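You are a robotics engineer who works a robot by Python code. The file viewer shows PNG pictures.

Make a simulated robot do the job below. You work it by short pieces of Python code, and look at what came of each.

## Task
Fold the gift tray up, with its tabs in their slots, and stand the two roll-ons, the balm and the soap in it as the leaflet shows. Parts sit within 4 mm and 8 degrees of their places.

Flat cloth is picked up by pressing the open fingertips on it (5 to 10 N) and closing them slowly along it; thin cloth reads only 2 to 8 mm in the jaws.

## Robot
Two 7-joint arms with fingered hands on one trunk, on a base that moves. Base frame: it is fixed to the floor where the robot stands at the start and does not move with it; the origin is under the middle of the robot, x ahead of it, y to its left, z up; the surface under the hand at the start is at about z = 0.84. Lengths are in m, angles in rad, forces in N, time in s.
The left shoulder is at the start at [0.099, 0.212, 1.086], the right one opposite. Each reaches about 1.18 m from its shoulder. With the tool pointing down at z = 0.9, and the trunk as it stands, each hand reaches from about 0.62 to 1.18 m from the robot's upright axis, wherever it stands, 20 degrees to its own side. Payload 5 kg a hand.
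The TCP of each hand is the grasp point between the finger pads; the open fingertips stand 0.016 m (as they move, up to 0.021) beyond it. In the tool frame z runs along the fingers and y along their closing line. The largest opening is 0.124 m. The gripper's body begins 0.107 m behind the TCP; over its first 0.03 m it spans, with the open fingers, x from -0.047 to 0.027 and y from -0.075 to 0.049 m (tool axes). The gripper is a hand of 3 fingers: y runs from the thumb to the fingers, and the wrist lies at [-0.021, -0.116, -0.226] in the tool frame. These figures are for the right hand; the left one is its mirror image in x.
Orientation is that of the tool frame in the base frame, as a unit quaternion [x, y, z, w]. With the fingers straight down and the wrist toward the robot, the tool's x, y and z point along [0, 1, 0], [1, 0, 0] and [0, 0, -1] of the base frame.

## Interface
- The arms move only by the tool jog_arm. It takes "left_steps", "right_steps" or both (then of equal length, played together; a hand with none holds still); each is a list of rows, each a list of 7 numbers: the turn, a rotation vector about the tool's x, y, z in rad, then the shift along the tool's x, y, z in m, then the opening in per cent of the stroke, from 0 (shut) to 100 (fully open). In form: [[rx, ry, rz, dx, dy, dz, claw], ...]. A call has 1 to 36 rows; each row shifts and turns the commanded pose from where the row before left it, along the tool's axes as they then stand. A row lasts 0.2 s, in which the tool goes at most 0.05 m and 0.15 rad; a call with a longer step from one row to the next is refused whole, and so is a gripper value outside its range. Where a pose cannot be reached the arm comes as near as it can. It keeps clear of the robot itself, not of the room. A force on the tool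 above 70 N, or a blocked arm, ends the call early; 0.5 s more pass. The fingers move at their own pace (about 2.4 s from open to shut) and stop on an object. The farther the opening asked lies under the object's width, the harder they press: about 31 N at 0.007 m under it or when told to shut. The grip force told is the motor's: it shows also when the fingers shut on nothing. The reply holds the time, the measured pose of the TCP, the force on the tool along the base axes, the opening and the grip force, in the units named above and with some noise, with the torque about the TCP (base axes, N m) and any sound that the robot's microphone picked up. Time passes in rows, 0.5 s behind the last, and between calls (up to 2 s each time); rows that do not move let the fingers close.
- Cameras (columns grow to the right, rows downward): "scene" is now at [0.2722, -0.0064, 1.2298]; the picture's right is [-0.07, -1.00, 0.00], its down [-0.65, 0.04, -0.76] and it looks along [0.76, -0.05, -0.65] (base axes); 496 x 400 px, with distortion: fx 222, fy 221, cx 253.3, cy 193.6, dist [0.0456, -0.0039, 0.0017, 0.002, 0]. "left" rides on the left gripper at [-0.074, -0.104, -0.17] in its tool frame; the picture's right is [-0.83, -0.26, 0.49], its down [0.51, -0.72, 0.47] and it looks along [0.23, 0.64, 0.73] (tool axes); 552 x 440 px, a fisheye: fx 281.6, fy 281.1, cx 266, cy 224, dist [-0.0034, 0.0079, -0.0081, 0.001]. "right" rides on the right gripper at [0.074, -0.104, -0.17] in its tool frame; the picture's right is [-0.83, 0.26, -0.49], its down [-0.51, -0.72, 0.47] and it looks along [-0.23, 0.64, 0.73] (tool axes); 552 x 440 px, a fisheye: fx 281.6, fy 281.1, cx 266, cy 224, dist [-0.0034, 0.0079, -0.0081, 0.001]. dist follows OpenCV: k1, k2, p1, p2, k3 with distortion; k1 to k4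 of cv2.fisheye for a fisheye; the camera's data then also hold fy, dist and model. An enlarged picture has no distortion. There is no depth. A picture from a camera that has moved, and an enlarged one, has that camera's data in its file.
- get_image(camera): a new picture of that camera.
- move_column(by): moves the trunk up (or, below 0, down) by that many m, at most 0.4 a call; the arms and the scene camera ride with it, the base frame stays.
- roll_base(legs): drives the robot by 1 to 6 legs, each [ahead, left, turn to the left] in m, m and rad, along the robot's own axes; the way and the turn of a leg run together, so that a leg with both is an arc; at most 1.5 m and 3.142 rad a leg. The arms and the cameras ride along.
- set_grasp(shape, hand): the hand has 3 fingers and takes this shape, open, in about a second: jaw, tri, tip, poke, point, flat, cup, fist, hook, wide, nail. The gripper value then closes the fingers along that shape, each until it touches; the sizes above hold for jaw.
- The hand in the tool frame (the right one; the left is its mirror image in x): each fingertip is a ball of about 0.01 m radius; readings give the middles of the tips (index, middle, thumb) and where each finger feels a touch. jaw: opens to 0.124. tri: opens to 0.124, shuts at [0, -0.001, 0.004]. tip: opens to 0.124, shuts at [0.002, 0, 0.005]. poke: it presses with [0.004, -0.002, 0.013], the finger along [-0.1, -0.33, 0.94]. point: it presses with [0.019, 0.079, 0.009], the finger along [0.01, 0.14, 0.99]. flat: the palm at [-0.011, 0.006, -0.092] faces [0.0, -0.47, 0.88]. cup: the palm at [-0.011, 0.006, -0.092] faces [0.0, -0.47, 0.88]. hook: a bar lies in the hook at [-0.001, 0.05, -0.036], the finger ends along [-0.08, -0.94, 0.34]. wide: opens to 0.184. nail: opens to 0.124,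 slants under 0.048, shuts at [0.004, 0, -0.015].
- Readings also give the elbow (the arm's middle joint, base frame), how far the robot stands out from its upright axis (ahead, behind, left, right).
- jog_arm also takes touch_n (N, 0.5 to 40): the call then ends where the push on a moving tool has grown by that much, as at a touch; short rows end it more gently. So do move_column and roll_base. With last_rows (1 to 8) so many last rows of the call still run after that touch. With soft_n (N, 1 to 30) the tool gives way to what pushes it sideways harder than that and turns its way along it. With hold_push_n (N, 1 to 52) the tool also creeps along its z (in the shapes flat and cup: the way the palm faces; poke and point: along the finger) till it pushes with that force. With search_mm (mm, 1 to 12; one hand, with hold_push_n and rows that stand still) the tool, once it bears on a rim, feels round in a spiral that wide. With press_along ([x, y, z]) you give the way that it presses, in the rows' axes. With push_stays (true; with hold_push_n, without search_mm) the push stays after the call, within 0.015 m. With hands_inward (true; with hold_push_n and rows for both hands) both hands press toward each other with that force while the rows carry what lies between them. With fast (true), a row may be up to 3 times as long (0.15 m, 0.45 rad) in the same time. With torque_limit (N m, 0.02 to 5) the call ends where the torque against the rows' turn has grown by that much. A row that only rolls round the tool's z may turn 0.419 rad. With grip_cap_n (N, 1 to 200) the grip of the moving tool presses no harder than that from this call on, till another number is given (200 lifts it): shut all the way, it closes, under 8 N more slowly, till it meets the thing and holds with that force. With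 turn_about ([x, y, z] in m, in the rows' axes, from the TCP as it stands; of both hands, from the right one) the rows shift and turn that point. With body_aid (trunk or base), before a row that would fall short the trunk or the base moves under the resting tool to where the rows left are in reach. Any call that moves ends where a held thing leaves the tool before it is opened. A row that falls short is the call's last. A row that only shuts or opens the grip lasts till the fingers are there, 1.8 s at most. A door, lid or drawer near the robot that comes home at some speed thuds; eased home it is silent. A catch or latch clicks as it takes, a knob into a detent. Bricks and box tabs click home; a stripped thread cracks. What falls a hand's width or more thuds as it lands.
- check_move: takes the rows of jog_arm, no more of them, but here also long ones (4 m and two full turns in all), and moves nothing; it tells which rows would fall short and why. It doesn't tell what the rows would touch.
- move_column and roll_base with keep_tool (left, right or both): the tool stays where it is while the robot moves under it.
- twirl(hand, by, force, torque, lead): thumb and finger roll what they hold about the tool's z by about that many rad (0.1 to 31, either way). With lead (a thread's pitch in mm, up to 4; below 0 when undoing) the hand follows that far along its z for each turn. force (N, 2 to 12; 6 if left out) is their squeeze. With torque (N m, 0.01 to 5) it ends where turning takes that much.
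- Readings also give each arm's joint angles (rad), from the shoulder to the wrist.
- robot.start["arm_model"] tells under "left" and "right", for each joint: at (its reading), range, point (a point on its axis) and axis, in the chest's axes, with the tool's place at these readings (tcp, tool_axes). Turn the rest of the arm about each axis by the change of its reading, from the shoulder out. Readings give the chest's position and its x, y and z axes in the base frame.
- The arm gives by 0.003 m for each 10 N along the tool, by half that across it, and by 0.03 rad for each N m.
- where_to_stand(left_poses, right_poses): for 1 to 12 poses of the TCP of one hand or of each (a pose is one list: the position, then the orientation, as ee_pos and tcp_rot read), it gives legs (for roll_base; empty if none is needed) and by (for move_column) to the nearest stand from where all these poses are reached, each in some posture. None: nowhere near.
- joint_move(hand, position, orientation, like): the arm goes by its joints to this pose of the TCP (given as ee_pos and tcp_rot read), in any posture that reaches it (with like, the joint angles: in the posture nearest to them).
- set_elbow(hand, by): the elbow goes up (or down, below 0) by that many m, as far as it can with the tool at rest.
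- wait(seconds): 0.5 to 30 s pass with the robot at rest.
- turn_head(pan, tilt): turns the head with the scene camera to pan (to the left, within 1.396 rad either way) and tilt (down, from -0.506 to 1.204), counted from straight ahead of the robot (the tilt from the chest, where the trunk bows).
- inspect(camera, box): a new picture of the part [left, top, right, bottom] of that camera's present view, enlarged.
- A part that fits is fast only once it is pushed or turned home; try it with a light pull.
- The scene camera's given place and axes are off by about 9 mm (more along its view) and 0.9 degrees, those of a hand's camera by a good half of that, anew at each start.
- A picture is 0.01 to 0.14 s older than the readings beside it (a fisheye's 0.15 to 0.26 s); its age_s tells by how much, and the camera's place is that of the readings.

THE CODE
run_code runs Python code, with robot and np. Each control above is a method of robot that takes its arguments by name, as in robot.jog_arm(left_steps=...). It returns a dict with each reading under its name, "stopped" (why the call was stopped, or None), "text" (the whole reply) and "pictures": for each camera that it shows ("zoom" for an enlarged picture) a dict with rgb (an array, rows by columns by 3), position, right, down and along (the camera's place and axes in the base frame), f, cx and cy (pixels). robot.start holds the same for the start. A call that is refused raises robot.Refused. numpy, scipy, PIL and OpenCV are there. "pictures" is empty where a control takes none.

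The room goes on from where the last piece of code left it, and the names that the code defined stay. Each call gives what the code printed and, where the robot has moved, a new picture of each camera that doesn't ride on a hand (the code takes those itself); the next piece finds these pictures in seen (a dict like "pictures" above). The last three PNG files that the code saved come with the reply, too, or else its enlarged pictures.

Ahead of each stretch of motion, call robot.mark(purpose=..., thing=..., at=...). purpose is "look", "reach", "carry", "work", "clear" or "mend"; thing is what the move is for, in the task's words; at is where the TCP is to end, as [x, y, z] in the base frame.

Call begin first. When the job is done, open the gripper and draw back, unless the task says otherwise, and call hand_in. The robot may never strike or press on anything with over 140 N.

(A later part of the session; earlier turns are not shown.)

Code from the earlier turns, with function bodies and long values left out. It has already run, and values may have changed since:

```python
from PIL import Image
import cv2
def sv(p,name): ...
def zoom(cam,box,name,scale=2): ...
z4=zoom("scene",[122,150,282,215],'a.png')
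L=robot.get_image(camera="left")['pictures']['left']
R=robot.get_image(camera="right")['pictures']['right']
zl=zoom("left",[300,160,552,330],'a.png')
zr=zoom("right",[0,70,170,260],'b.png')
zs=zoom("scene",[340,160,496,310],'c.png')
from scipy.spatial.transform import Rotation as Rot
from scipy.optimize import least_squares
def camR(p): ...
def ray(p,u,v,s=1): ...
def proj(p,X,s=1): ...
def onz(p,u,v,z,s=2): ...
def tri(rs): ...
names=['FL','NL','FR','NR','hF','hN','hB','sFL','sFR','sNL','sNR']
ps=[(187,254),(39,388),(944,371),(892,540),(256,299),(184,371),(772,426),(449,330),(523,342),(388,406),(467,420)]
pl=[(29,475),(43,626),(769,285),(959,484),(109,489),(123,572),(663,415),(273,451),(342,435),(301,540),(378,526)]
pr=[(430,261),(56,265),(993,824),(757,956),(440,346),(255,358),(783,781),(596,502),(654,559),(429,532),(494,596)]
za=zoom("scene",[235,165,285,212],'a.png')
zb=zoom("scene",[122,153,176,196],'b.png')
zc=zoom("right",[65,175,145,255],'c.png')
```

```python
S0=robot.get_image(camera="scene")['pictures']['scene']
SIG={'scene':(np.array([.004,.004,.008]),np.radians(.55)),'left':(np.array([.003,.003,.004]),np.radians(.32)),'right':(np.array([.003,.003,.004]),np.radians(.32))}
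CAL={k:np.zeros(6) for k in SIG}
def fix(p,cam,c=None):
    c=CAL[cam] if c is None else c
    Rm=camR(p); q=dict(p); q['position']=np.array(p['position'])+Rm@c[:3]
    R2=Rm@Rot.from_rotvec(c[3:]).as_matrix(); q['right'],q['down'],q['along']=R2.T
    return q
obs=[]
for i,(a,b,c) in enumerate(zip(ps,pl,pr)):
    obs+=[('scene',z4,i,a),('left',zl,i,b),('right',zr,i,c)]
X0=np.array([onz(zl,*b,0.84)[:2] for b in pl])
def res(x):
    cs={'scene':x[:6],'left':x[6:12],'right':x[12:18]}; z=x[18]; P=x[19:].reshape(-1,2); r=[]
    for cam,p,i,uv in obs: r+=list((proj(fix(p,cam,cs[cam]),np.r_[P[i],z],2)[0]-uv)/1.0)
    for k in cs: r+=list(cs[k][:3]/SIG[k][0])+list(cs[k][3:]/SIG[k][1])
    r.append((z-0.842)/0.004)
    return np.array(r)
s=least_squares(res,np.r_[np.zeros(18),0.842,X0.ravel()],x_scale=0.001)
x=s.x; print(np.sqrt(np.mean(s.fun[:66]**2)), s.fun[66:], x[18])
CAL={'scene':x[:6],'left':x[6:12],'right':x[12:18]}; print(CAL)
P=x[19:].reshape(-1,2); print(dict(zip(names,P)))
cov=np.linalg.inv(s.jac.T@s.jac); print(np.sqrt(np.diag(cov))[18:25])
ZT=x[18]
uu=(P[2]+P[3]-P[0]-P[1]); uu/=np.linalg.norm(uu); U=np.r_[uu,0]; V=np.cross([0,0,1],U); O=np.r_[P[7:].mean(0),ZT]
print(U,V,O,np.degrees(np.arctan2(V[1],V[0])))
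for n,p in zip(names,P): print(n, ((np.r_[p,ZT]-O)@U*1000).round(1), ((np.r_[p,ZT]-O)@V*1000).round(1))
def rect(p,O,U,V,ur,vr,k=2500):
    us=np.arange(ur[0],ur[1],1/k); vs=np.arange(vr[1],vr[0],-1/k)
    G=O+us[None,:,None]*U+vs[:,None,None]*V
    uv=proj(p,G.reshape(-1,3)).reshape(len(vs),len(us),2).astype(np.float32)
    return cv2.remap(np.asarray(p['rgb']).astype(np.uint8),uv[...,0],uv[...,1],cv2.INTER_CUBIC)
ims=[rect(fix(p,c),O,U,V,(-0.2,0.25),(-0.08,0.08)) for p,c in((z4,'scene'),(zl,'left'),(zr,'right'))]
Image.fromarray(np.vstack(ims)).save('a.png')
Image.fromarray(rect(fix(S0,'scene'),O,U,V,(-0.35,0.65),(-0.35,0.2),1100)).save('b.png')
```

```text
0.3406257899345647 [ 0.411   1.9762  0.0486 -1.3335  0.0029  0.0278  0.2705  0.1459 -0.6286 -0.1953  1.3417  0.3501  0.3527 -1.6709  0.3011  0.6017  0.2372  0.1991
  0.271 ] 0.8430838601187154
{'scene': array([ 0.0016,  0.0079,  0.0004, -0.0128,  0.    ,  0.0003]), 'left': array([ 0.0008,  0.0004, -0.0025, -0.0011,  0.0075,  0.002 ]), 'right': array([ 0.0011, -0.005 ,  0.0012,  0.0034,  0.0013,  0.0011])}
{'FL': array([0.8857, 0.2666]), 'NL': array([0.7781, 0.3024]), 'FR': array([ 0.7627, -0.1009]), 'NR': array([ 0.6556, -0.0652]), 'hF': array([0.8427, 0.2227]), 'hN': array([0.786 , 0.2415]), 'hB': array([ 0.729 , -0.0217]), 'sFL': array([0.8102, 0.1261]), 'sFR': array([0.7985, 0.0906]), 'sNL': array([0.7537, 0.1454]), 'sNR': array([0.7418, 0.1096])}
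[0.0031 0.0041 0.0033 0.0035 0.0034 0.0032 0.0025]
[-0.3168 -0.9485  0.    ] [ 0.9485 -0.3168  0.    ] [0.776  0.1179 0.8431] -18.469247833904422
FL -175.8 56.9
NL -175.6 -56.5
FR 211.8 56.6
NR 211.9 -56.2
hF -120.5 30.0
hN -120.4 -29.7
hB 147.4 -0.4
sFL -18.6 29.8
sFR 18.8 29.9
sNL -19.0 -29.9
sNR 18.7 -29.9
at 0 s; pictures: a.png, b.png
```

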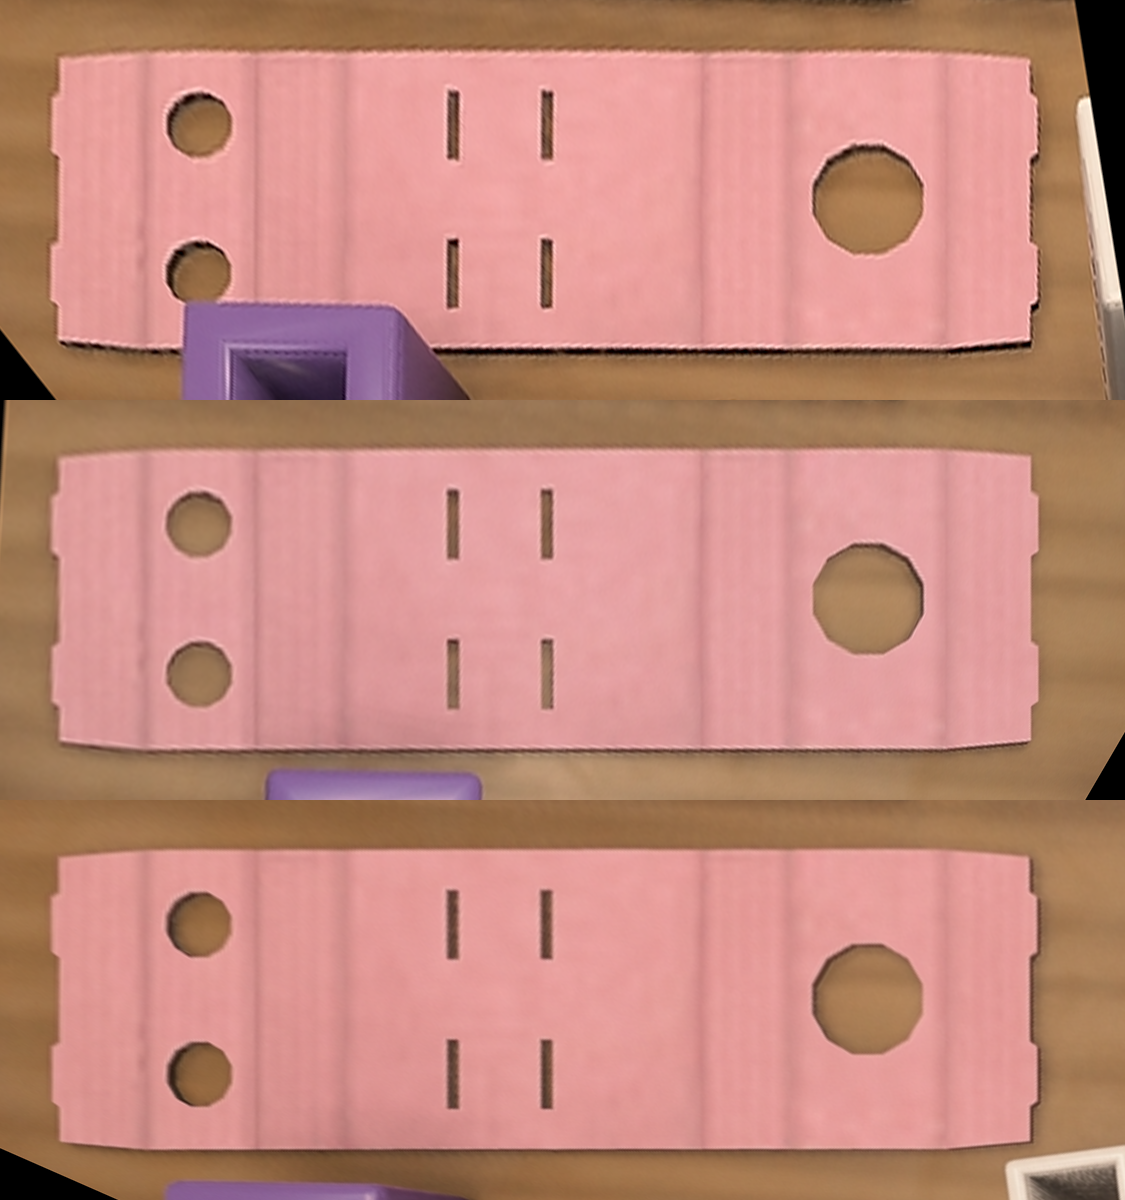

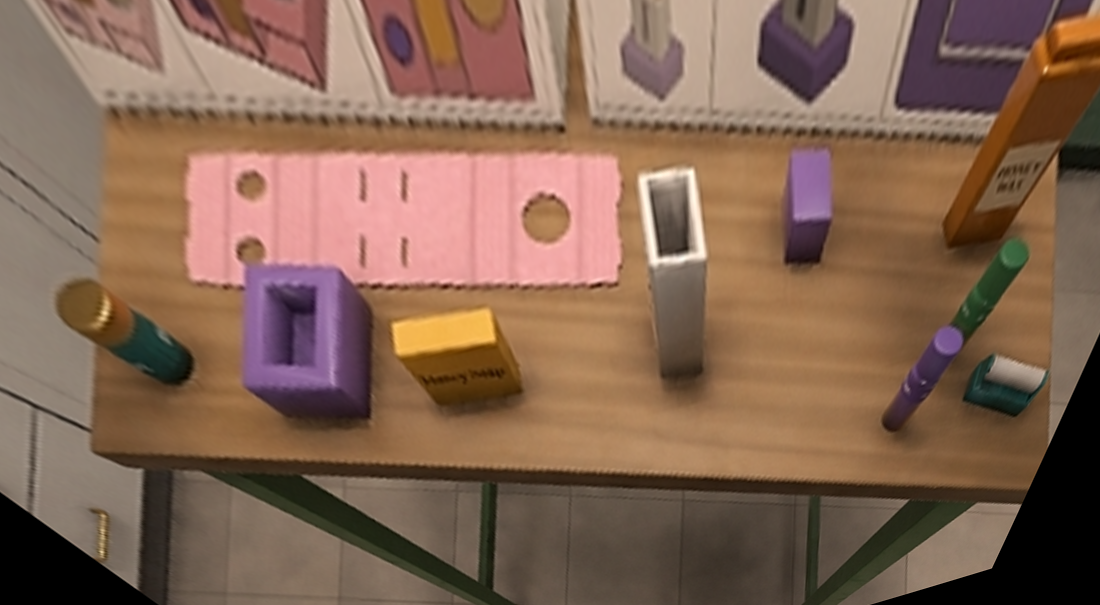

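```python
AM=robot.start['arm_model']
Z=np.array([0,0,1.])
def fk(h,q):
    m=AM[h]; Rr=np.eye(3); t=np.zeros(3); pts=[]
    for i in range(7):
        a=np.array(m['axis'][i]); a=a/np.linalg.norm(a); p=np.array(m['point'][i])
        pts.append(Rr@p+t)
        Ri=Rot.from_rotvec(a*(q[i]-m['at'][i])).as_matrix()
        t=Rr@(p-Ri@p)+t; Rr=Rr@Ri
    return Rr@np.array(m['tcp'])+t, Rr@np.array(m['tool_axes']).T, pts
st=robot.start
CH=(np.array(st['chest position']),np.array(st['chest axes']).T)
def fkw(h,q,ch):
    p,Rm,pts=fk(h,q); return ch[0]+ch[1]@p, ch[1]@Rm, [ch[0]+ch[1]@x for x in pts]
print(fkw('left',st['left_joint angles'],CH)[:2])
def ik(h,p,Rm,q0,ch,w=0.003):
    rg=np.array(AM[h]['range']); q0=np.clip(q0,rg[:,0]+1e-3,rg[:,1]-1e-3)
    def f(q):
        a,b,_=fkw(h,q,ch)
        return np.r_[(a-p),0.2*Rot.from_matrix(b@Rm.T).as_rotvec(),w*(q-q0)]
    s=least_squares(f,q0,bounds=(rg[:,0],rg[:,1]))
    return s.x,np.linalg.norm(s.fun[:6])
def frame(y,z):
    z=np.array(z,float); z/=np.linalg.norm(z); y=np.array(y,float); y=y-z*(y@z); y/=np.linalg.norm(y)
    return np.array([np.cross(y,z),y,z]).T
def T(u,v,z): return O+(u*U+v*V+z*Z)/1000
def Ti(p): d=(np.array(p)-O)*1000; return np.array([d@U,d@V,d[2]])
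def chest_at(u,v,dz=0):
    Rz=Rot.from_euler('z',np.arctan2(V[1],V[0])).as_matrix(); b=T(u,v,0); b[2]=0
    return (b+Rz@(CH[0]+[0.0043,0,dz]),Rz@CH[1])
for nm,ch in [('now',CH),('c',chest_at(20,-760)),('c+',chest_at(20,-740,0.1))]:
    print(nm)
    for h,p,Rm in [('left',T(-160,0,10),frame(U,-Z)),('left',T(-40,0,30),frame(U,-Z)),('right',T(50,0,10),frame(-U,-Z)),('right',T(200,0,10),frame(-U,-Z)),('left',T(-190,-130,60),frame(V,-Z)),('right',T(50,-150,40),frame(V,-Z)),('right',T(460,-180,80),frame(V,-Z)),('right',T(-40,30,80),frame(V,-Z))]:
        q,e=ik(h,p,Rm,np.array(st[h+'_joint angles']),ch); print(h,Ti(p).round(),q.round(2),round(e,4),fkw(h,q,ch)[2][3].round(2))
print(Ti(st['left_ee_pos']),Ti(st['right_ee_pos']))
```

```text
(array([0.7112, 0.2916, 1.0755]), array([[-0.0003,  1.    , -0.0009],
       [ 1.    ,  0.0004, -0.0001],
       [-0.0001, -0.0009, -1.    ]]))
now
left [-160.   -0.   10.] [ 1.67  0.52 -0.47  1.2   1.48 -2.01 -1.35] 0.0001 [0.48 0.43 0.9 ]
left [-40.  -0.  30.] [ 1.62  0.4  -0.44  1.41  1.46 -2.   -1.12] 0.0001 [0.49 0.39 0.87]
right [50.  0. 10.] [ 2.42  0.54 -1.88  1.79 -1.58  0.69 -3.  ] 0.0287 [ 0.52 -0.43  1.17]
right [200.   0.  10.] [ 2.71  0.75 -2.24  2.03 -1.58  0.5  -3.  ] 0.041 [ 0.43 -0.52  1.25]
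left [-190. -130.   60.] [ 1.27  0.92 -0.23  2.04  1.07 -1.6   0.26] 0.0001 [0.31 0.59 0.87]
right [  50. -150.   40.] [ 2.12  0.26 -1.44  2.07 -2.19  2.01 -1.18] 0.0001 [ 0.57 -0.3   1.05]
right [ 460. -180.   80.] [ 1.67  1.15 -0.67  2.51 -1.81  2.01 -1.71] 0.0626 [ 0.3  -0.64  1.  ]
right [-40.  30.  80.] [ 1.96  0.1  -1.13  1.54 -2.54  1.93 -1.76] 0.0001 [ 0.57 -0.23  0.99]
c
left [-160.   -0.   10.] [ 1.48  0.52 -0.39  1.63  1.42 -1.84 -0.83] 0.0001 [0.61 0.62 0.83]
left [-40.  -0.  30.] [ 1.56  0.39 -0.52  1.65  1.37 -1.78 -0.68] 0.0001 [0.63 0.54 0.84]
right [50.  0. 10.] [ 2.89  0.45 -2.57  1.98 -1.68  0.06 -3.  ] 0.0842 [ 0.36 -0.19  1.34]
right [200.   0.  10.] [ 2.89  0.76 -2.57  2.06 -1.89  0.23 -3.  ] 0.1117 [ 0.26 -0.29  1.29]
left [-190. -130.   60.] [ 1.38  0.81 -0.47  2.37  0.82 -1.91  0.89] 0.0 [0.56 0.74 0.86]
right [  50. -150.   40.] [ 1.7   0.57 -0.98  2.35 -2.41  2.   -1.85] 0.0001 [ 0.37 -0.23  0.9 ]
right [ 460. -180.   80.] [ 1.68  1.7  -0.93  2.3  -1.84  1.11 -2.43] 0.0001 [-0.09 -0.34  1.12]
right [-40.  30.  80.] [ 1.88  0.34 -1.04  1.81 -2.44  1.81 -2.04] 0.0 [ 0.46 -0.16  0.96]
c+
left [-160.   -0.   10.] [ 1.33  0.57 -0.43  1.67  1.39 -1.71 -0.91] 0.0001 [0.59 0.64 0.89]
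left [-40.  -0.  30.] [ 1.41  0.44 -0.57  1.69  1.32 -1.66 -0.75] 0.0001 [0.61 0.57 0.89]
right [50.  0. 10.] [ 2.72  0.44 -2.57  1.93 -1.78  0.04 -3.  ] 0.0653 [ 0.42 -0.2   1.38]
right [200.   0.  10.] [ 2.72  0.76 -2.57  2.01 -2.01  0.17 -3.  ] 0.0932 [ 0.31 -0.3   1.34]
left [-190. -130.   60.] [ 1.15  0.87 -0.51  2.42  0.65 -1.73  0.92] 0.0001 [0.52 0.78 0.92]
right [  50. -150.   40.] [ 1.52  0.61 -1.08  2.38 -2.62  1.89 -1.85] 0.0001 [ 0.33 -0.24  0.94]
right [ 460. -180.   80.] [ 1.58  1.74 -1.11  2.35 -2.08  0.9  -2.31] 0.0001 [-0.08 -0.34  1.23]
right [-40.  30.  80.] [ 1.73  0.37 -1.09  1.87 -2.56  1.73 -2.  ] 0.0 [ 0.45 -0.17  0.99]
[-143.9353 -116.3263  233.3161] [406.8762 -20.4958 214.1161]
at 0 s; pictures: none, as the robot has not moved
```

```python
big=lambda p,name,s=2: Image.fromarray(np.asarray(p['rgb']).astype(np.uint8)).resize((p['rgb'].shape[1]*s,p['rgb'].shape[0]*s),Image.LANCZOS).save(name)
zA=zoom("scene",[70,40,320,245],'a.png')
zB=zoom("left",[190,0,552,400],'b.png')
```

```text
at 0 s; pictures: a.png, b.png
```

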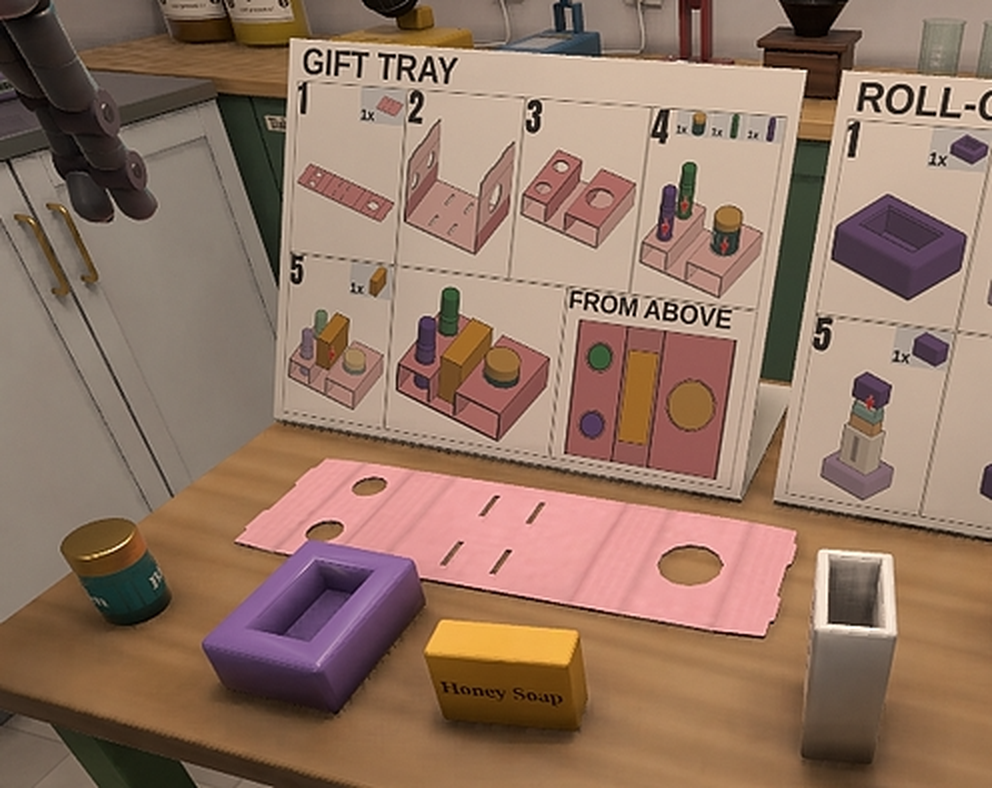

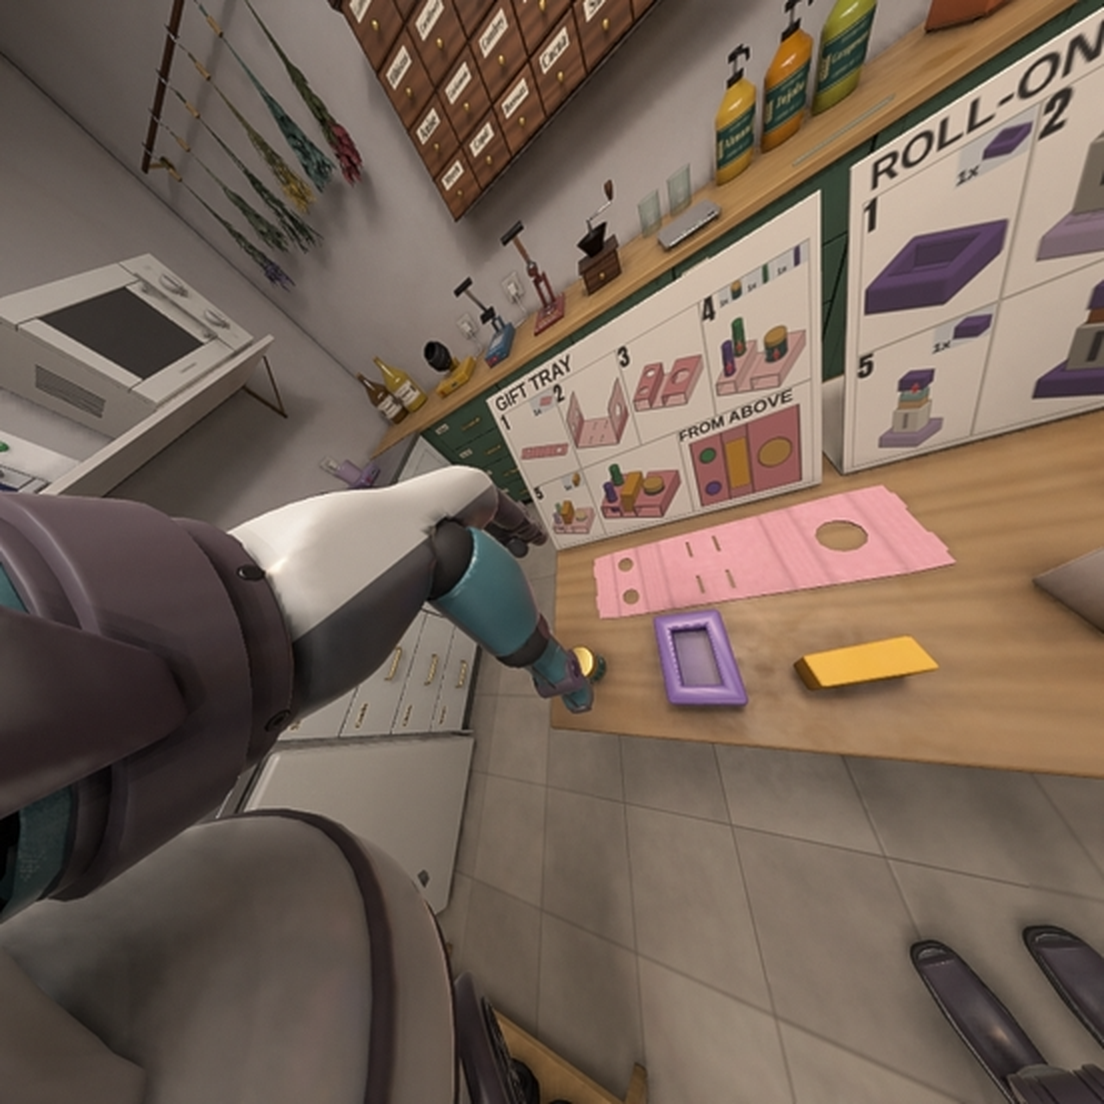

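```python
fA=fix(zA,'scene'); fB=fix(zB,'left'); fl=fix(zl,'left'); fr=fix(zr,'right'); f4=fix(z4,'scene'); fs=fix(zs,'scene'); fS=fix(S0,'scene'); fR=fix(R,'right'); fL=fix(L,'left')
def t2(n,*a):
    X,e=tri([ray(p,u,v,s) for p,u,v,s in a]); print(n,Ti(X).round(1),e); return X
t2('leaf TL',(fA,290,39,2),(fB,487,398,2))
t2('leaf TR',(fA,806,70,2),(fB,820,191,2))
t2('leaf BL',(fA,274,417,2),(fB,556,549,2))
t2('leaf BR',(fA,742,497,2),(fB,821,484,2))
t2('soap FL',(f4,370,514,2),(fl,568,724,2))
t2('soap FR',(f4,593,532,2),(fl,841,673,2))
t2('soap NL',(f4,345,566,2),(fl,617,802,2))
t2('soap NR',(f4,582,585,2),(fl,914,754,2))
t2('purple FR',(f4,328,415,2),(fl,347,606,2))
t2('purple FL',(f4,155,388,2),(fl,181,626,2))
t2('white FL',(fA,818,550,2),(fr,715,953,2))
t2('balm top',(fA,98,541,2),(fL,297,337,1))
for uv in [(0,297),(50,268),(100,240)]: print('floor',onz(fS,*uv,0,1), Ti(onz(fS,*uv,0,1)))
for uv in [(168,332),(335,395)]: print('leg',onz(fS,*uv,0,1), Ti(onz(fS,*uv,0,1)))
for uv in [(925,945),(1040,930)]: print('foot',onz(fB,*uv,0.05,2))
print('purple rollon base',Ti(onz(fs,368,612,ZT-0.002)))
```

```text
leaf TL [-249.2  252.8  261. ] [1.8, 1.8]
leaf TR [169.4 233.  260.4] [0.6, 0.6]
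leaf BL [-259.9  105.9   -0.8] [0.3, 0.3]
leaf BR [163.6  83.7   2.4] [1.3, 1.3]
soap FL [  44.7 -142.6   53. ] [0.1, 0.1]
soap FR [ 121.8 -131.8   52.3] [0.6, 0.6]
soap NL [  48.4 -168.3   52.9] [0.8, 0.8]
soap NR [ 126.4 -156.3   51.1] [1.8, 1.8]
purple FR [-10.5 -81.4  37. ] [0.7, 0.7]
purple FL [-88.  -80.1  35.1] [0.5, 0.5]
white FL [243.2 -83.1  96.3] [0.3, 0.3]
balm top [-188.6 -133.2   56.4] [1.3, 1.3]
floor [0.9304 1.2929 0.    ] [-1163.3933  -225.8595  -843.0839]
floor [1.083  1.1434 0.    ] [-1069.8828   -33.6996  -843.0839]
floor [1.2689 0.9488 0.    ] [-944.1631  204.2344 -843.0839]
leg [0.6803 0.3774 0.    ] [-215.7606 -172.986  -843.0839]
leg [ 0.4122 -0.3452  0.    ] [ 554.5926 -198.4117 -843.0839]
foot [0.1336 0.1048 0.05  ]
foot [ 0.1323 -0.0904  0.05  ]
purple rollon base [ 466.3863 -176.8642   -2.    ]
at 0 s; pictures: none, as the robot has not moved
```

```python
tg=T(20,-750,0); th=np.arctan2(V[1],V[0])
d=Rot.from_euler('z',-th/2).apply(np.r_[tg[0]+0.0043,tg[1],0])/np.sinc(th/2/np.pi)
print(d,th)
robot.mark(purpose="reach",thing="gift tray",at=T(-160,0,200).round(3).tolist())
r=robot.roll_base(legs=[[float(d[0]),float(d[1]),float(th)]]); print(r['text'])
r=robot.move_column(by=0.13,keep_tool="both"); print(r['text'])
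```

```text
[0.0078 0.3437 0.    ] -0.32234918506846294
t: 4.0
left_ee_pos: [0.827, 0.3917, 1.0764]
left_tcp_rot: [0.809, 0.587, -0.001, 0.0]
left_force: [-0.2, -0.5, -0.1]
left_wrist_torque: [0.01, 0.01, 0.01]
left_opening: 0.1235
left_grasp_force: 0.1
left_shape: jaw
left_fingertips: [[-0.0092, 0.0713, 0.0037], [0.0158, 0.0717, 0.0048], [0.0002, -0.0715, 0.0021]]
left_joint angles: [1.74, 0.785, -0.401, 2.023, 0.99, -2.011, 0.663]
left_elbow: [0.6354, 0.7162, 0.9654]
right_ee_pos: [0.5774, -0.1079, 1.0585]
right_tcp_rot: [0.809, 0.588, 0.001, 0.0]
right_force: [0.5, -0.4, 0.2]
right_wrist_torque: [0.02, 0.04, 0.0]
right_opening: 0.1237
right_grasp_force: 0.0
right_shape: jaw
right_fingertips: [[0.0092, 0.0715, 0.0036], [-0.0168, 0.0713, 0.0056], [0.0007, -0.0719, 0.0021]]
right_joint angles: [1.815, 0.99, -0.574, 2.25, -1.941, 1.904, -2.211]
right_elbow: [0.2266, -0.3512, 1.0089]
trunk travel left (down, up): [-0.275, 0.288]
robot x, y, heading: [0.0606, 0.3386, -0.318]
stands out: [0.807, 0.297, 0.637, 0.696]
chest position: [0.1416, 0.3098, 1.0979]
chest axes: [[0.7674, -0.2508, -0.5901], [0.3105, 0.9506, -0.0002], [0.561, -0.183, 0.8073]]
head pan, tilt: [-0.068, 0.703]
t: 6.7
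left_ee_pos: [0.8271, 0.3915, 1.0761]
left_tcp_rot: [0.809, 0.587, -0.001, 0.0]
left_force: [-0.4, 0.1, 0.2]
left_wrist_torque: [-0.01, 0.0, -0.03]
left_opening: 0.1235
left_grasp_force: 0.0
left_shape: jaw
left_fingertips: [[-0.0092, 0.0713, 0.0037], [0.0158, 0.0717, 0.0048], [0.0002, -0.0715, 0.0021]]
left_joint angles: [1.393, 0.845, -0.44, 2.063, 0.888, -1.791, 0.665]
left_elbow: [0.567, 0.7584, 1.0267]
right_ee_pos: [0.577, -0.1082, 1.0564]
right_tcp_rot: [0.809, 0.588, 0.001, 0.0]
right_force: [-0.4, 0.7, -0.4]
right_wrist_torque: [0.0, 0.01, -0.02]
right_opening: 0.1237
right_grasp_force: 0.0
right_shape: jaw
right_fingertips: [[0.0092, 0.0715, 0.0036], [-0.0168, 0.0713, 0.0056], [0.0007, -0.0719, 0.0021]]
right_joint angles: [1.484, 1.075, -0.679, 2.292, -2.119, 1.663, -2.201]
right_elbow: [0.151, -0.3462, 1.0934]
trunk travel left (down, up): [-0.405, 0.158]
robot x, y, heading: [0.0606, 0.3387, -0.318]
stands out: [0.807, 0.269, 0.657, 0.715]
chest position: [0.1198, 0.3157, 1.2181]
chest axes: [[0.8283, -0.2706, -0.4906], [0.3106, 0.9505, 0.0], [0.4663, -0.1524, 0.8714]]
head pan, tilt: [-0.068, 0.703]
at 7 s; pictures: scene
```

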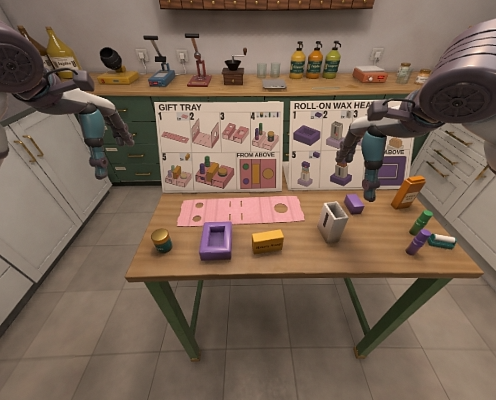

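```python
def getcam(cam): return robot.get_image(camera=cam)['pictures'][cam]
def zoom_at(cam,pts,name=None,pad=8,scale=2,full=None):
    p=full if full is not None else getcam(cam)
    uv=proj(fix(p,cam),np.array(pts)); H,W=p['rgb'].shape[:2]
    box=[int(max(0,uv[:,0].min()-pad)),int(max(0,uv[:,1].min()-pad)),int(min(W,uv[:,0].max()+pad)),int(min(H,uv[:,1].max()+pad))]
    z=robot.inspect(camera=cam,box=box)['pictures']['zoom']
    if name: big(z,name,scale)
    return z
def corners(u0,u1,v0=-60,v1=60,z0=0,z1=0): return [T(u,v,z) for u in(u0,u1) for v in(v0,v1) for z in (z0,z1)]
st1=r
views=[('scene',z4,0),('left',zl,0),('right',zr,0),('scene',za,0),('scene',zb,0),('right',zc,0)]
ims=[]
for cam in ('scene','left','right'):
    row=[]
    for (u0,u1) in ((-185,20),(10,220)):
        z=zoom_at(cam,corners(u0,u1),pad=4); views.append((cam,z,1)); print(cam,z['f'])
        row.append(rect(fix(z,cam),O,U,V,(-0.2,0.015) if u0<0 else (0.015,0.23),(-0.075,0.075),2600)[:390,:559])
    ims.append(np.hstack(row))
Image.fromarray(np.vstack(ims)).save('a.png')
big(getcam('left'),'b.png'); big(getcam('right'),'c.png')
```

```text
scene 1436.4
scene 1434.9
left 578.1
left 587.7
right 592.4
right 722.1
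at 7 s; pictures: a.png, b.png, c.png
```

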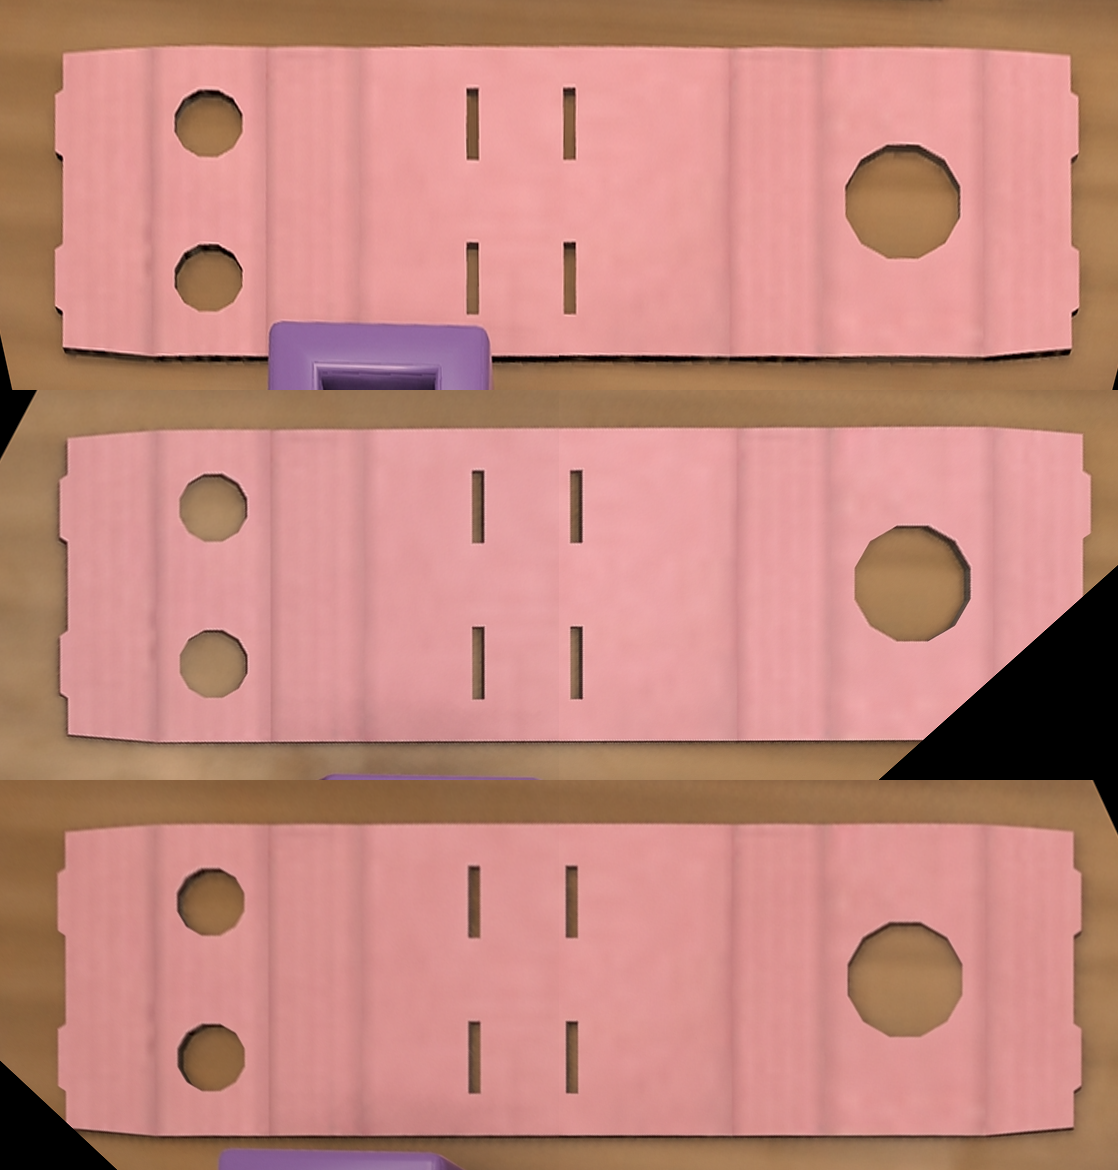

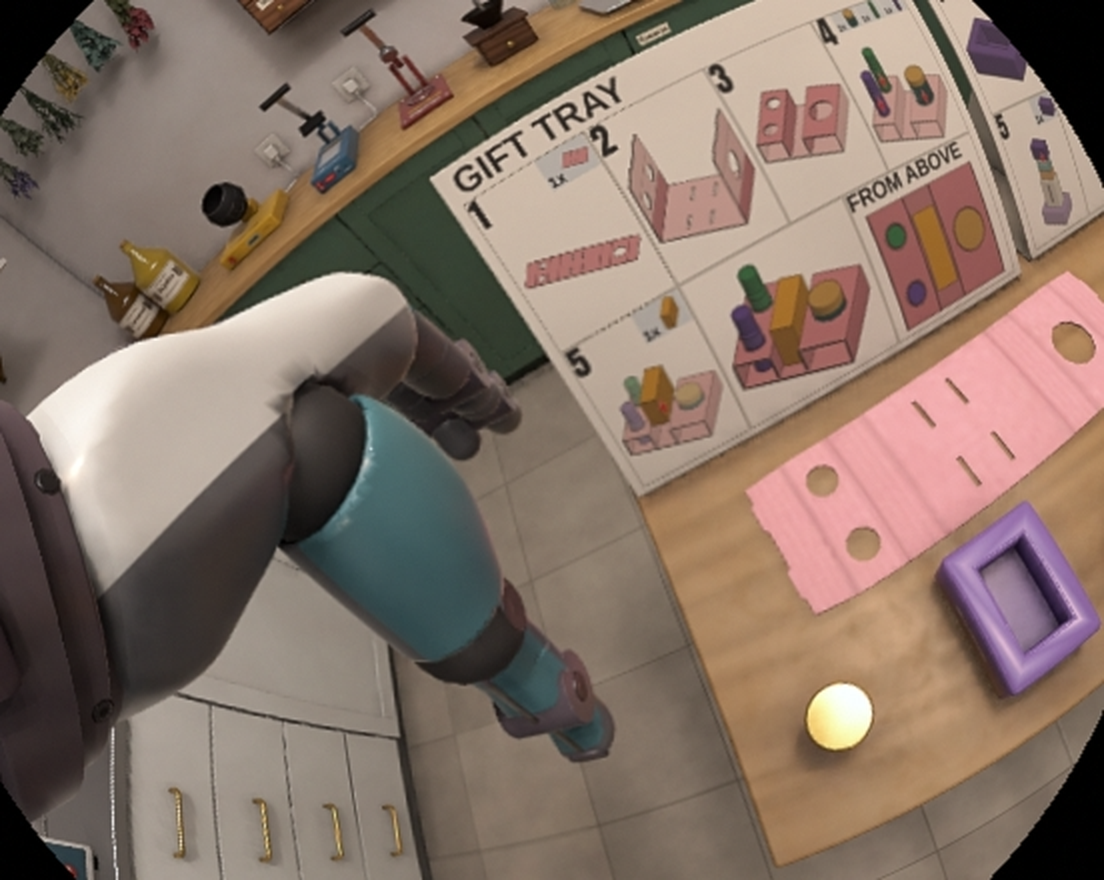

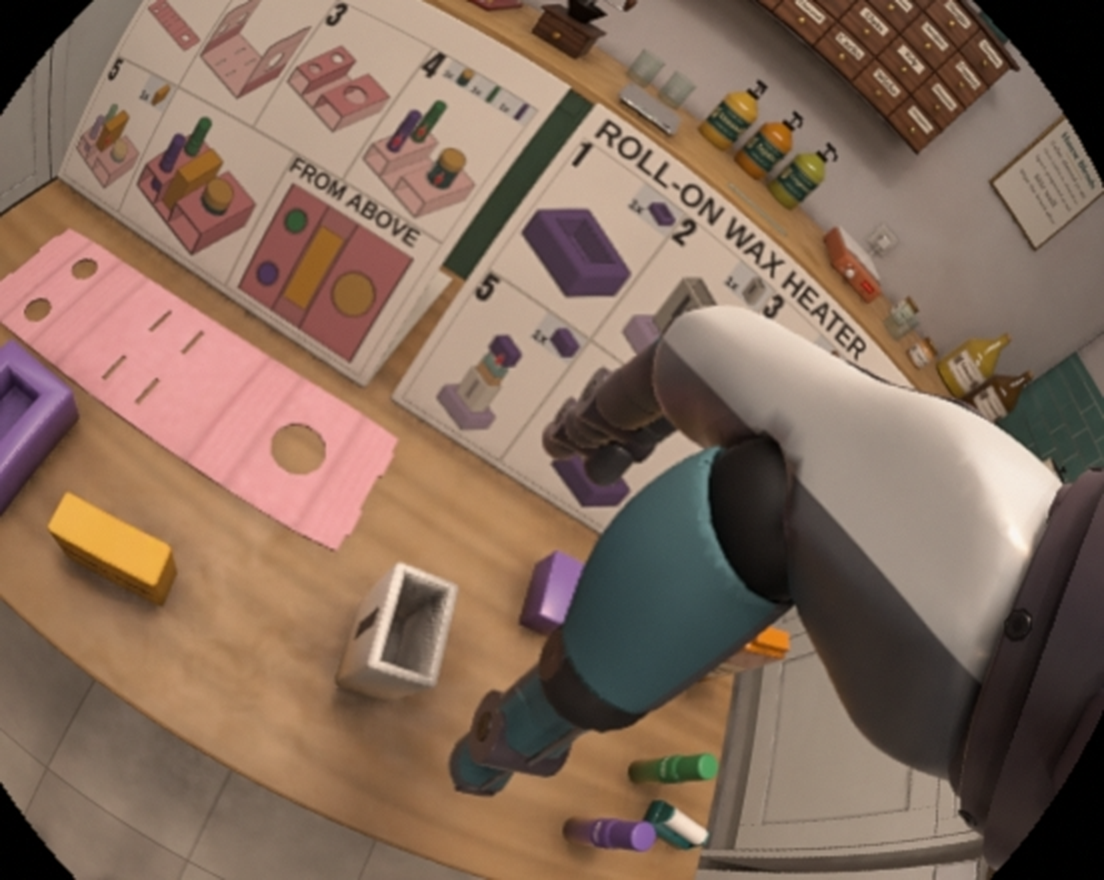

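```python
from scipy.ndimage import map_coordinates, gaussian_filter
def model_segs():
    segs=[]
    def add(a,b,n=None): segs.append((np.array(a,float),np.array(b,float)))
    # pink lies to the left of a->b
    out=[(-175.5,-56.6),(-141.4,-59.5),(177.2,-59.5),(212,-56.6),(212,-43),None,(215.1,-41),(215.1,-19),None,(212,-17),(212,17),None,(215.1,19),(215.1,41),None,(212,43),(212,56.6),(177.2,59.5),(-141.4,59.5),(-175.5,56.6),(-175.5,43),None,(-178.6,41),(-178.6,19),None,(-175.5,17),(-175.5,-17),None,(-178.6,-19),(-178.6,-41),None,(-175.5,-43),(-175.5,-56.6)]
    for a,b in zip(out[:-1],out[1:]):
        if a is not None and b is not None: add(a,b)
    for cu in(-18.75,18.75):
        for cv in(-29.9,29.9):
            c=[(cu-2.4,cv-13.8),(cu-2.4,cv+13.8),(cu+2.4,cv+13.8),(cu+2.4,cv-13.8)]
            for i in range(4): add(c[i],c[(i+1)%4])
    for cu,cv,rr in((-120.1,29.9,13.1),(-120.1,-29.9,13.1),(147.2,0,22.2)):
        for i in range(12):
            a=-i*np.pi/6; b=a-np.pi/6
            add((cu+rr*np.cos(a),cv+rr*np.sin(a)),(cu+rr*np.cos(b),cv+rr*np.sin(b)))
    return segs
def samples(step=5):
    Pn=[]
    for a,b in model_segs():
        Ln=np.linalg.norm(b-a); n=max(1,int(Ln/step)); d=(b-a)/Ln
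        for i in range(n): Pn.append(np.r_[a+(b-a)*(i+.5)/n,d[1],-d[0]])
    return np.array(Pn)
SM=samples()
def pinkness(rgb):
    f=np.asarray(rgb).astype(float); return f
def tray3(pose,uv):
    x,y,z,th,sc=pose; Uu=np.array([np.sin(th),-np.cos(th),0]); Vv=np.array([np.cos(th),np.sin(th),0])
    return np.array([x,y,z])+sc*(uv[:,:1]*Uu+uv[:,1:2]*Vv)/1000
def edges(p,pose,rng=2.0,sel=None):
    img=np.asarray(p['rgb']).astype(float); H,W=img.shape[:2]; ts=np.arange(-rng-1,rng+1.01,0.1); out=[]
    for i,s in enumerate(SM):
        if sel is not None and not sel(s): continue
        X=tray3(pose,s[:2]+ts[:,None]*s[2:])
        if ((X[0]-p['position'])@p['along'])<0.03: continue
        uv=proj(p,X)
        if uv.min()<2 or uv[:,0].max()>W-3 or uv[:,1].max()>H-3: continue
        c=np.array([map_coordinates(img[...,k],[uv[:,1],uv[:,0]],order=1) for k in range(3)]).T
        pk=(c[:,0]>150)&(c[:,2]>0.86*c[:,1])&(c[:,0]>1.2*c[:,1])&(c[:,2]<1.15*c[:,1])
        if not pk[:4].all(): continue
        b=c[:,2]; b0=b[:4].mean(); j=np.argmax(~pk) if (~pk).any() else None
        if j is None: continue
        seg=c[j:j+15]
        if (seg[:,2]>1.25*seg[:,1]).any() and seg[:,2].max()>90: continue
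        lo=b[j:j+15].min()
        if b0-lo<35: continue
        thr=(b0+lo)/2; k=np.argmax(b<thr)
        if k<3: continue
        fr_=(b[k-1]-thr)/(b[k-1]-b[k]); out.append((i,*(uv[k-1]+(uv[k]-uv[k-1])*fr_)))
    return np.array(out).reshape(-1,3)
def backz(p,uv,z):
    d=np.c_[(uv[:,0]-p['cx'])/p['f'],(uv[:,1]-p['cy'])/p['f'],np.ones(len(uv))]@camR(p).T
    return p['position']+d*((z-p['position'][2])/d[:,2])[:,None]
def to2(pose,X):
    x,y,z,th,sc=pose; d=(X-[x,y,z])*1000/sc
    return np.c_[d@[np.sin(th),-np.cos(th),0],d@[np.cos(th),np.sin(th),0]]
def eres(p,pose,E):
    q=to2(pose,backz(p,E[:,1:],pose[2])); s=SM[E[:,0].astype(int)]
    return ((q-s[:,:2])*s[:,2:]).sum(1)
POSE=np.array([O[0],O[1],ZT,th,1.0])
def viewpose(p,pose,sel=None):
    # planar pose of the tray in a single picture
    best=None
    img=np.asarray(p['rgb']).astype(float); m=((img[...,0]>150)&(img[...,2]>0.86*img[...,1])&(img[...,0]>1.2*img[...,1])&(img[...,2]<1.15*img[...,1])).astype(float)
    S_=SM if sel is None else np.array([s for s in SM if sel(s)])
    for dx in np.arange(-8,8.1,1):
        for dy in np.arange(-8,8.1,1):
            q=pose+[dx/1000,dy/1000,0,0,0]
            a=proj(p,tray3(q,S_[:,:2]-1.3*S_[:,2:])); b=proj(p,tray3(q,S_[:,:2]+1.3*S_[:,2:]))
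            sc=(map_coordinates(m,a[:,::-1].T,order=1)*(1-map_coordinates(m,b[:,::-1].T,order=1,cval=1))).sum()
            if best is None or sc>best[0]: best=(sc,q)
    q=best[1]
    for it in range(2):
        E=edges(p,q,1.5,sel)
        s=least_squares(lambda x:eres(p,np.r_[x,q[4]],E),q[:4],loss='soft_l1',f_scale=0.3,x_scale=0.001); q=np.r_[s.x,q[4]]
    return q,E,np.std(s.fun)
VE=[]
for cam,z,g in views:
    q,E,e=viewpose(fix(z,cam),POSE); VE.append((cam,z,g,E)); print(cam,g,len(E),round(e,2),Ti(q[:3]).round(1),round(np.degrees(q[3]),2))
```

```text
scene 0 261 0.37 [-0.  -0.5  0.5] -18.48
left 0 282 0.36 [-0.4 -0.4  1.7] -18.4
right 0 282 0.36 [ 0.7 -0.   1.3] -18.43
scene 0 84 0.3 [-0.2  1.4 -1.4] -18.41
scene 0 63 0.43 [-0.9 -0.6 -0.3] -18.82
right 0 68 0.26 [ 1.5 -0.9  3.3] -18.39
scene 1 154 0.3 [ 0.3 -3.9  1.5] -18.55
scene 1 150 0.26 [ 0.1 -1.3 -0.9] -18.61
left 1 190 0.27 [ 1.1 -0.8  3.2] -18.24
left 1 164 0.28 [ 0.7 -1.1  3.7] -18.26
right 1 184 0.29 [ 1.9 -2.6  1.6] -18.46
right 1 187 0.37 [ 1.2 -2.   0.8] -18.5
at 7 s; pictures: none, as the robot has not moved
```

```python
def BA(VE,extra=None,verbose=True):
    gs=sorted(set((c,g) for c,z,g,E in VE)); gi={k:i for i,k in enumerate(gs)}
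    def unpack(x): return {'scene':x[:6],'left':x[6:12],'right':x[12:18]},x[18:23],x[23:26],x[26:].reshape(-1,6)
    def f(x):
        cs,pose,bo,nz=unpack(x); r=[]
        for cam,z,g,E in VE:
            q=pose+(np.r_[bo[0],bo[1],0,bo[2],0] if g==0 else 0)
            r.append(eres(fix(z,cam,cs[cam]+nz[gi[cam,g]]),q,E)/(0.6*np.sqrt(max(1,len(E)/60))))
        for k in cs: r+=[cs[k][:3]/SIG[k][0],cs[k][3:]/SIG[k][1]]
        r+=[[(pose[2]-0.8425)/0.004,(pose[4]-1)/0.02],bo/[.002,.002,.003],(nz/[.0005,.0005,.0005,.001,.001,.001]).ravel()]
        if extra: r.append(extra(cs,pose))
        return np.concatenate(r)
    x0=np.r_[CAL['scene'],CAL['left'],CAL['right'],POSE,np.zeros(3+6*len(gs))]
    s=least_squares(f,x0,x_scale=0.001,loss='soft_l1',f_scale=2.0)
    cs,pose,bo,nz=unpack(s.x); sd=np.sqrt(np.diag(np.linalg.inv(s.jac.T@s.jac)))
    if verbose: print(cs,'\npose',pose,'sd',sd[18:23],'bo',bo,'\n',nz*1000)
    return cs,pose
def setpose(pose):
    global POSE,O,U,V
    POSE=np.array(pose); O=POSE[:3].copy(); t=POSE[3]; U=np.array([np.sin(t),-np.cos(t),0]); V=np.array([np.cos(t),np.sin(t),0])
CAL,pose=BA(VE); print(Ti(pose[:3])); setpose(pose)
robot.mark(purpose="reach",thing="gift tray's left wing",at=T(-160,0,60).round(3).tolist())
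r=robot.set_grasp(shape="nail",hand="left"); print(r['text'])
```

```text
{'scene': array([ 0.0002,  0.0108, -0.0013, -0.01  ,  0.0014, -0.0021]), 'left': array([ 0.0002,  0.0009, -0.0017, -0.0072,  0.0114,  0.0045]), 'right': array([ 0.0013, -0.0056,  0.0014, -0.0004, -0.0046, -0.0005])} 
pose [ 0.772   0.1192  0.8434 -0.3203  0.9999] sd [0.0026 0.0021 0.0027 0.0036 0.005 ] bo [ 0.0014 -0.0002  0.0001] 
 [[-0.1616 -0.4067 -0.2418  0.3019  0.088  -0.6965]
 [ 0.1667  0.4392  0.2131 -0.5077  0.1681  0.8612]
 [-0.2858  0.1021  0.2223 -0.0851 -0.3507  0.4808]
 [ 0.3274 -0.2206 -0.1986  0.0733  0.2115 -0.4985]
 [ 0.0159  0.1994 -0.145   0.1146 -0.445   0.2719]
 [-0.013  -0.0955  0.1399 -0.2118  0.4616 -0.295 ]]
[ 0.0271 -4.246   0.2733]
t: 7.6
left_ee_pos: [0.827, 0.3914, 1.0765]
left_tcp_rot: [0.809, 0.587, -0.001, 0.0]
left_force: [0.4, 1.0, 0.2]
left_wrist_torque: [0.02, 0.02, 0.0]
left_opening: 0.1189
left_grasp_force: 0.0
left_shape: nail
left_fingertips: [[-0.0012, 0.0667, 0.0039], [0.0128, -0.0039, -0.0541], [0.0002, -0.0715, 0.0021]]
left_joint angles: [1.393, 0.845, -0.438, 2.063, 0.888, -1.791, 0.665]
left_elbow: [0.567, 0.7584, 1.0267]
right_ee_pos: [0.577, -0.108, 1.0569]
right_tcp_rot: [0.809, 0.588, 0.001, 0.0]
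right_force: [0.1, -0.8, -0.3]
right_wrist_torque: [0.03, 0.02, 0.01]
right_opening: 0.1237
right_grasp_force: 0.1
right_shape: jaw
right_fingertips: [[0.0092, 0.0715, 0.0036], [-0.0168, 0.0713, 0.0056], [0.0007, -0.0719, 0.0021]]
right_joint angles: [1.485, 1.075, -0.677, 2.292, -2.119, 1.663, -2.201]
right_elbow: [0.154, -0.347, 1.0921]
trunk travel left (down, up): [-0.405, 0.158]
robot x, y, heading: [0.0606, 0.3387, -0.318]
stands out: [0.791, 0.269, 0.656, 0.715]
chest position: [0.1198, 0.3157, 1.2182]
chest axes: [[0.8283, -0.2706, -0.4906], [0.3106, 0.9505, 0.0], [0.4663, -0.1524, 0.8714]]
head pan, tilt: [-0.068, 0.703]
at 8 s; pictures: scene
```

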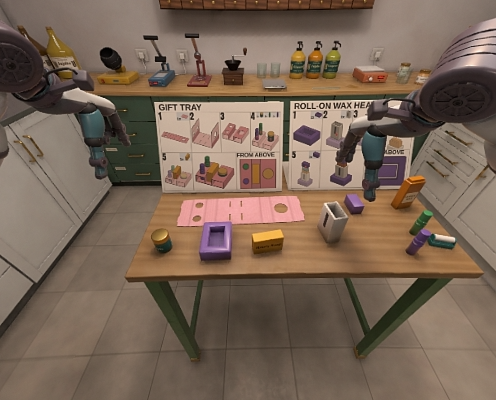

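```python
from scipy.spatial.transform import Slerp
from scipy.interpolate import PchipInterpolator
last=r
def meas(h,r=None):
    r=r or last
    return np.array(r[h+'_ee_pos'],float),Rot.from_quat(r[h+'_tcp_rot']).as_matrix()
CMD={h:meas(h) for h in('left','right')}; CLAW={'left':100.,'right':100.}
def path(h,wps,n=None,v=0.035,w=0.13,ease=True):
    # wps: (pos,R,claw); returns poses row by row on a smooth curve
    P=[CMD[h][0]]+[np.array(a[0],float) for a in wps]; Rs=[CMD[h][1]]+[a[1] for a in wps]; C=[CLAW[h]]+[a[2] for a in wps]
    c=[0]
    for i in range(1,len(P)): c.append(c[-1]+max(np.linalg.norm(P[i]-P[i-1])/v,Rot.from_matrix(Rs[i]@Rs[i-1].T).magnitude()/w,1e-3))
    c=np.array(c); n=n or int(np.ceil(c[-1]*(1.15 if ease else 1)))+(1 if ease else 0)
    s=np.arange(1,n+1)/n
    if ease: s=0.6*s+0.4*(3*s**2-2*s**3)
    s=np.clip(s*c[-1],0,c[-1]); f=PchipInterpolator(c,np.array(P)) if ease else (lambda t:np.array([np.interp(t,c,np.array(P)[:,k]) for k in range(3)]))
    sl=Slerp(c,Rot.from_matrix(Rs))
    return [(f(t),sl(t).as_matrix(),float(np.interp(t,c,C))) for t in s]
def torows(h,ps):
    p,Rm=CMD[h]; rows=[]
    for q,Rq,c in ps:
        rows.append([*map(float,Rot.from_matrix(Rm.T@Rq).as_rotvec()),*map(float,Rm.T@(q-p)),float(np.clip(c,0,100))]); p,Rm=q,Rq
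    return rows
def tips(h,r=None):
    r=r or last; p,Rm=meas(h,r); return np.array([Ti(p+Rm@np.array(t)) for t in r[h+'_fingertips']])
def brief(r,hs=('left','right')):
    print('t',r.get('t'),'stopped:',r['stopped'])
    for h in hs:
        p,Rm=meas(h,r); F=np.array(r[h+'_force'])
        print(h,'tcp',Ti(p).round(1),'cmd',Ti(CMD[h][0]).round(1),'rot err',np.degrees(Rot.from_matrix(Rm@CMD[h][1].T).as_rotvec()).round(1),'F(u,v,z)',np.array([F@U,F@V,F[2]]).round(1),'open',r[h+'_opening'],'grip',r[h+'_grasp_force'],'\n   tips',tips(h,r).round(1).tolist(),'q',np.round(r[h+'_joint angles'],2),'elbow',Ti(r[h+'_elbow']).round())
    known=('t:','left_ee','left_tcp','left_force:','left_wrist','left_open','left_grasp','left_shape','left_fingertips','left_joint','left_elbow','right_ee','right_tcp','right_force:','right_wrist','right_open','right_grasp','right_shape','right_fingertips','right_joint','right_elbow','trunk tr','robot x','stands out','chest','head pan')
    for l in r['text'].split('\n'):
        if not l.startswith(known): print('  >>',l)
def run(left=None,right=None,check=False,show=True,**kw):
    global last
    a={}; ps={'left':left,'right':right}; n=max(len(x) for x in ps.values() if x)
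    for h,x in ps.items():
        if x: x=list(x)+[x[-1]]*(n-len(x)); ps[h]=x; a[h+'_steps']=torows(h,x)
    if check:
        print(n,'rows:',robot.check_move(**a)['text']); return
    r=robot.jog_arm(**a,**kw); last=r
    for h,x in ps.items():
        if x:
            CLAW[h]=x[-1][2]
            CMD[h]=(x[-1][0],x[-1][1]) if not r['stopped'] and not kw.get('hold_push_n') else meas(h,r)
    if show: brief(r)
    return r
def rv(axis,deg): return Rot.from_rotvec(np.array(axis)*np.radians(deg)).as_matrix()
RL0=frame(U,-Z); RH=rv(V,12)@frame(V,-Z)
print(RH[:,2]@U)
pl_=path('left',[(T(-160,0,65),RL0,37)],n=15); pr_=path('right',[(T(130,-40,150),RH,70),(T(50,0,60),RH,42)],n=15)
run(pl_,pr_,check=True)
```

```text
-0.20791169081775931
15 rows: every row is in reach
left fingertips at the last pose, as now bent (base frame): [[0.801, 0.209, 0.904], [0.837, 0.271, 0.963], [0.846, 0.34, 0.906]]
right fingertips at the last pose, as now bent (base frame): [[0.827, 0.058, 0.901], [0.82, 0.034, 0.895], [0.688, 0.094, 0.901]]
at 8 s; pictures: scene
```

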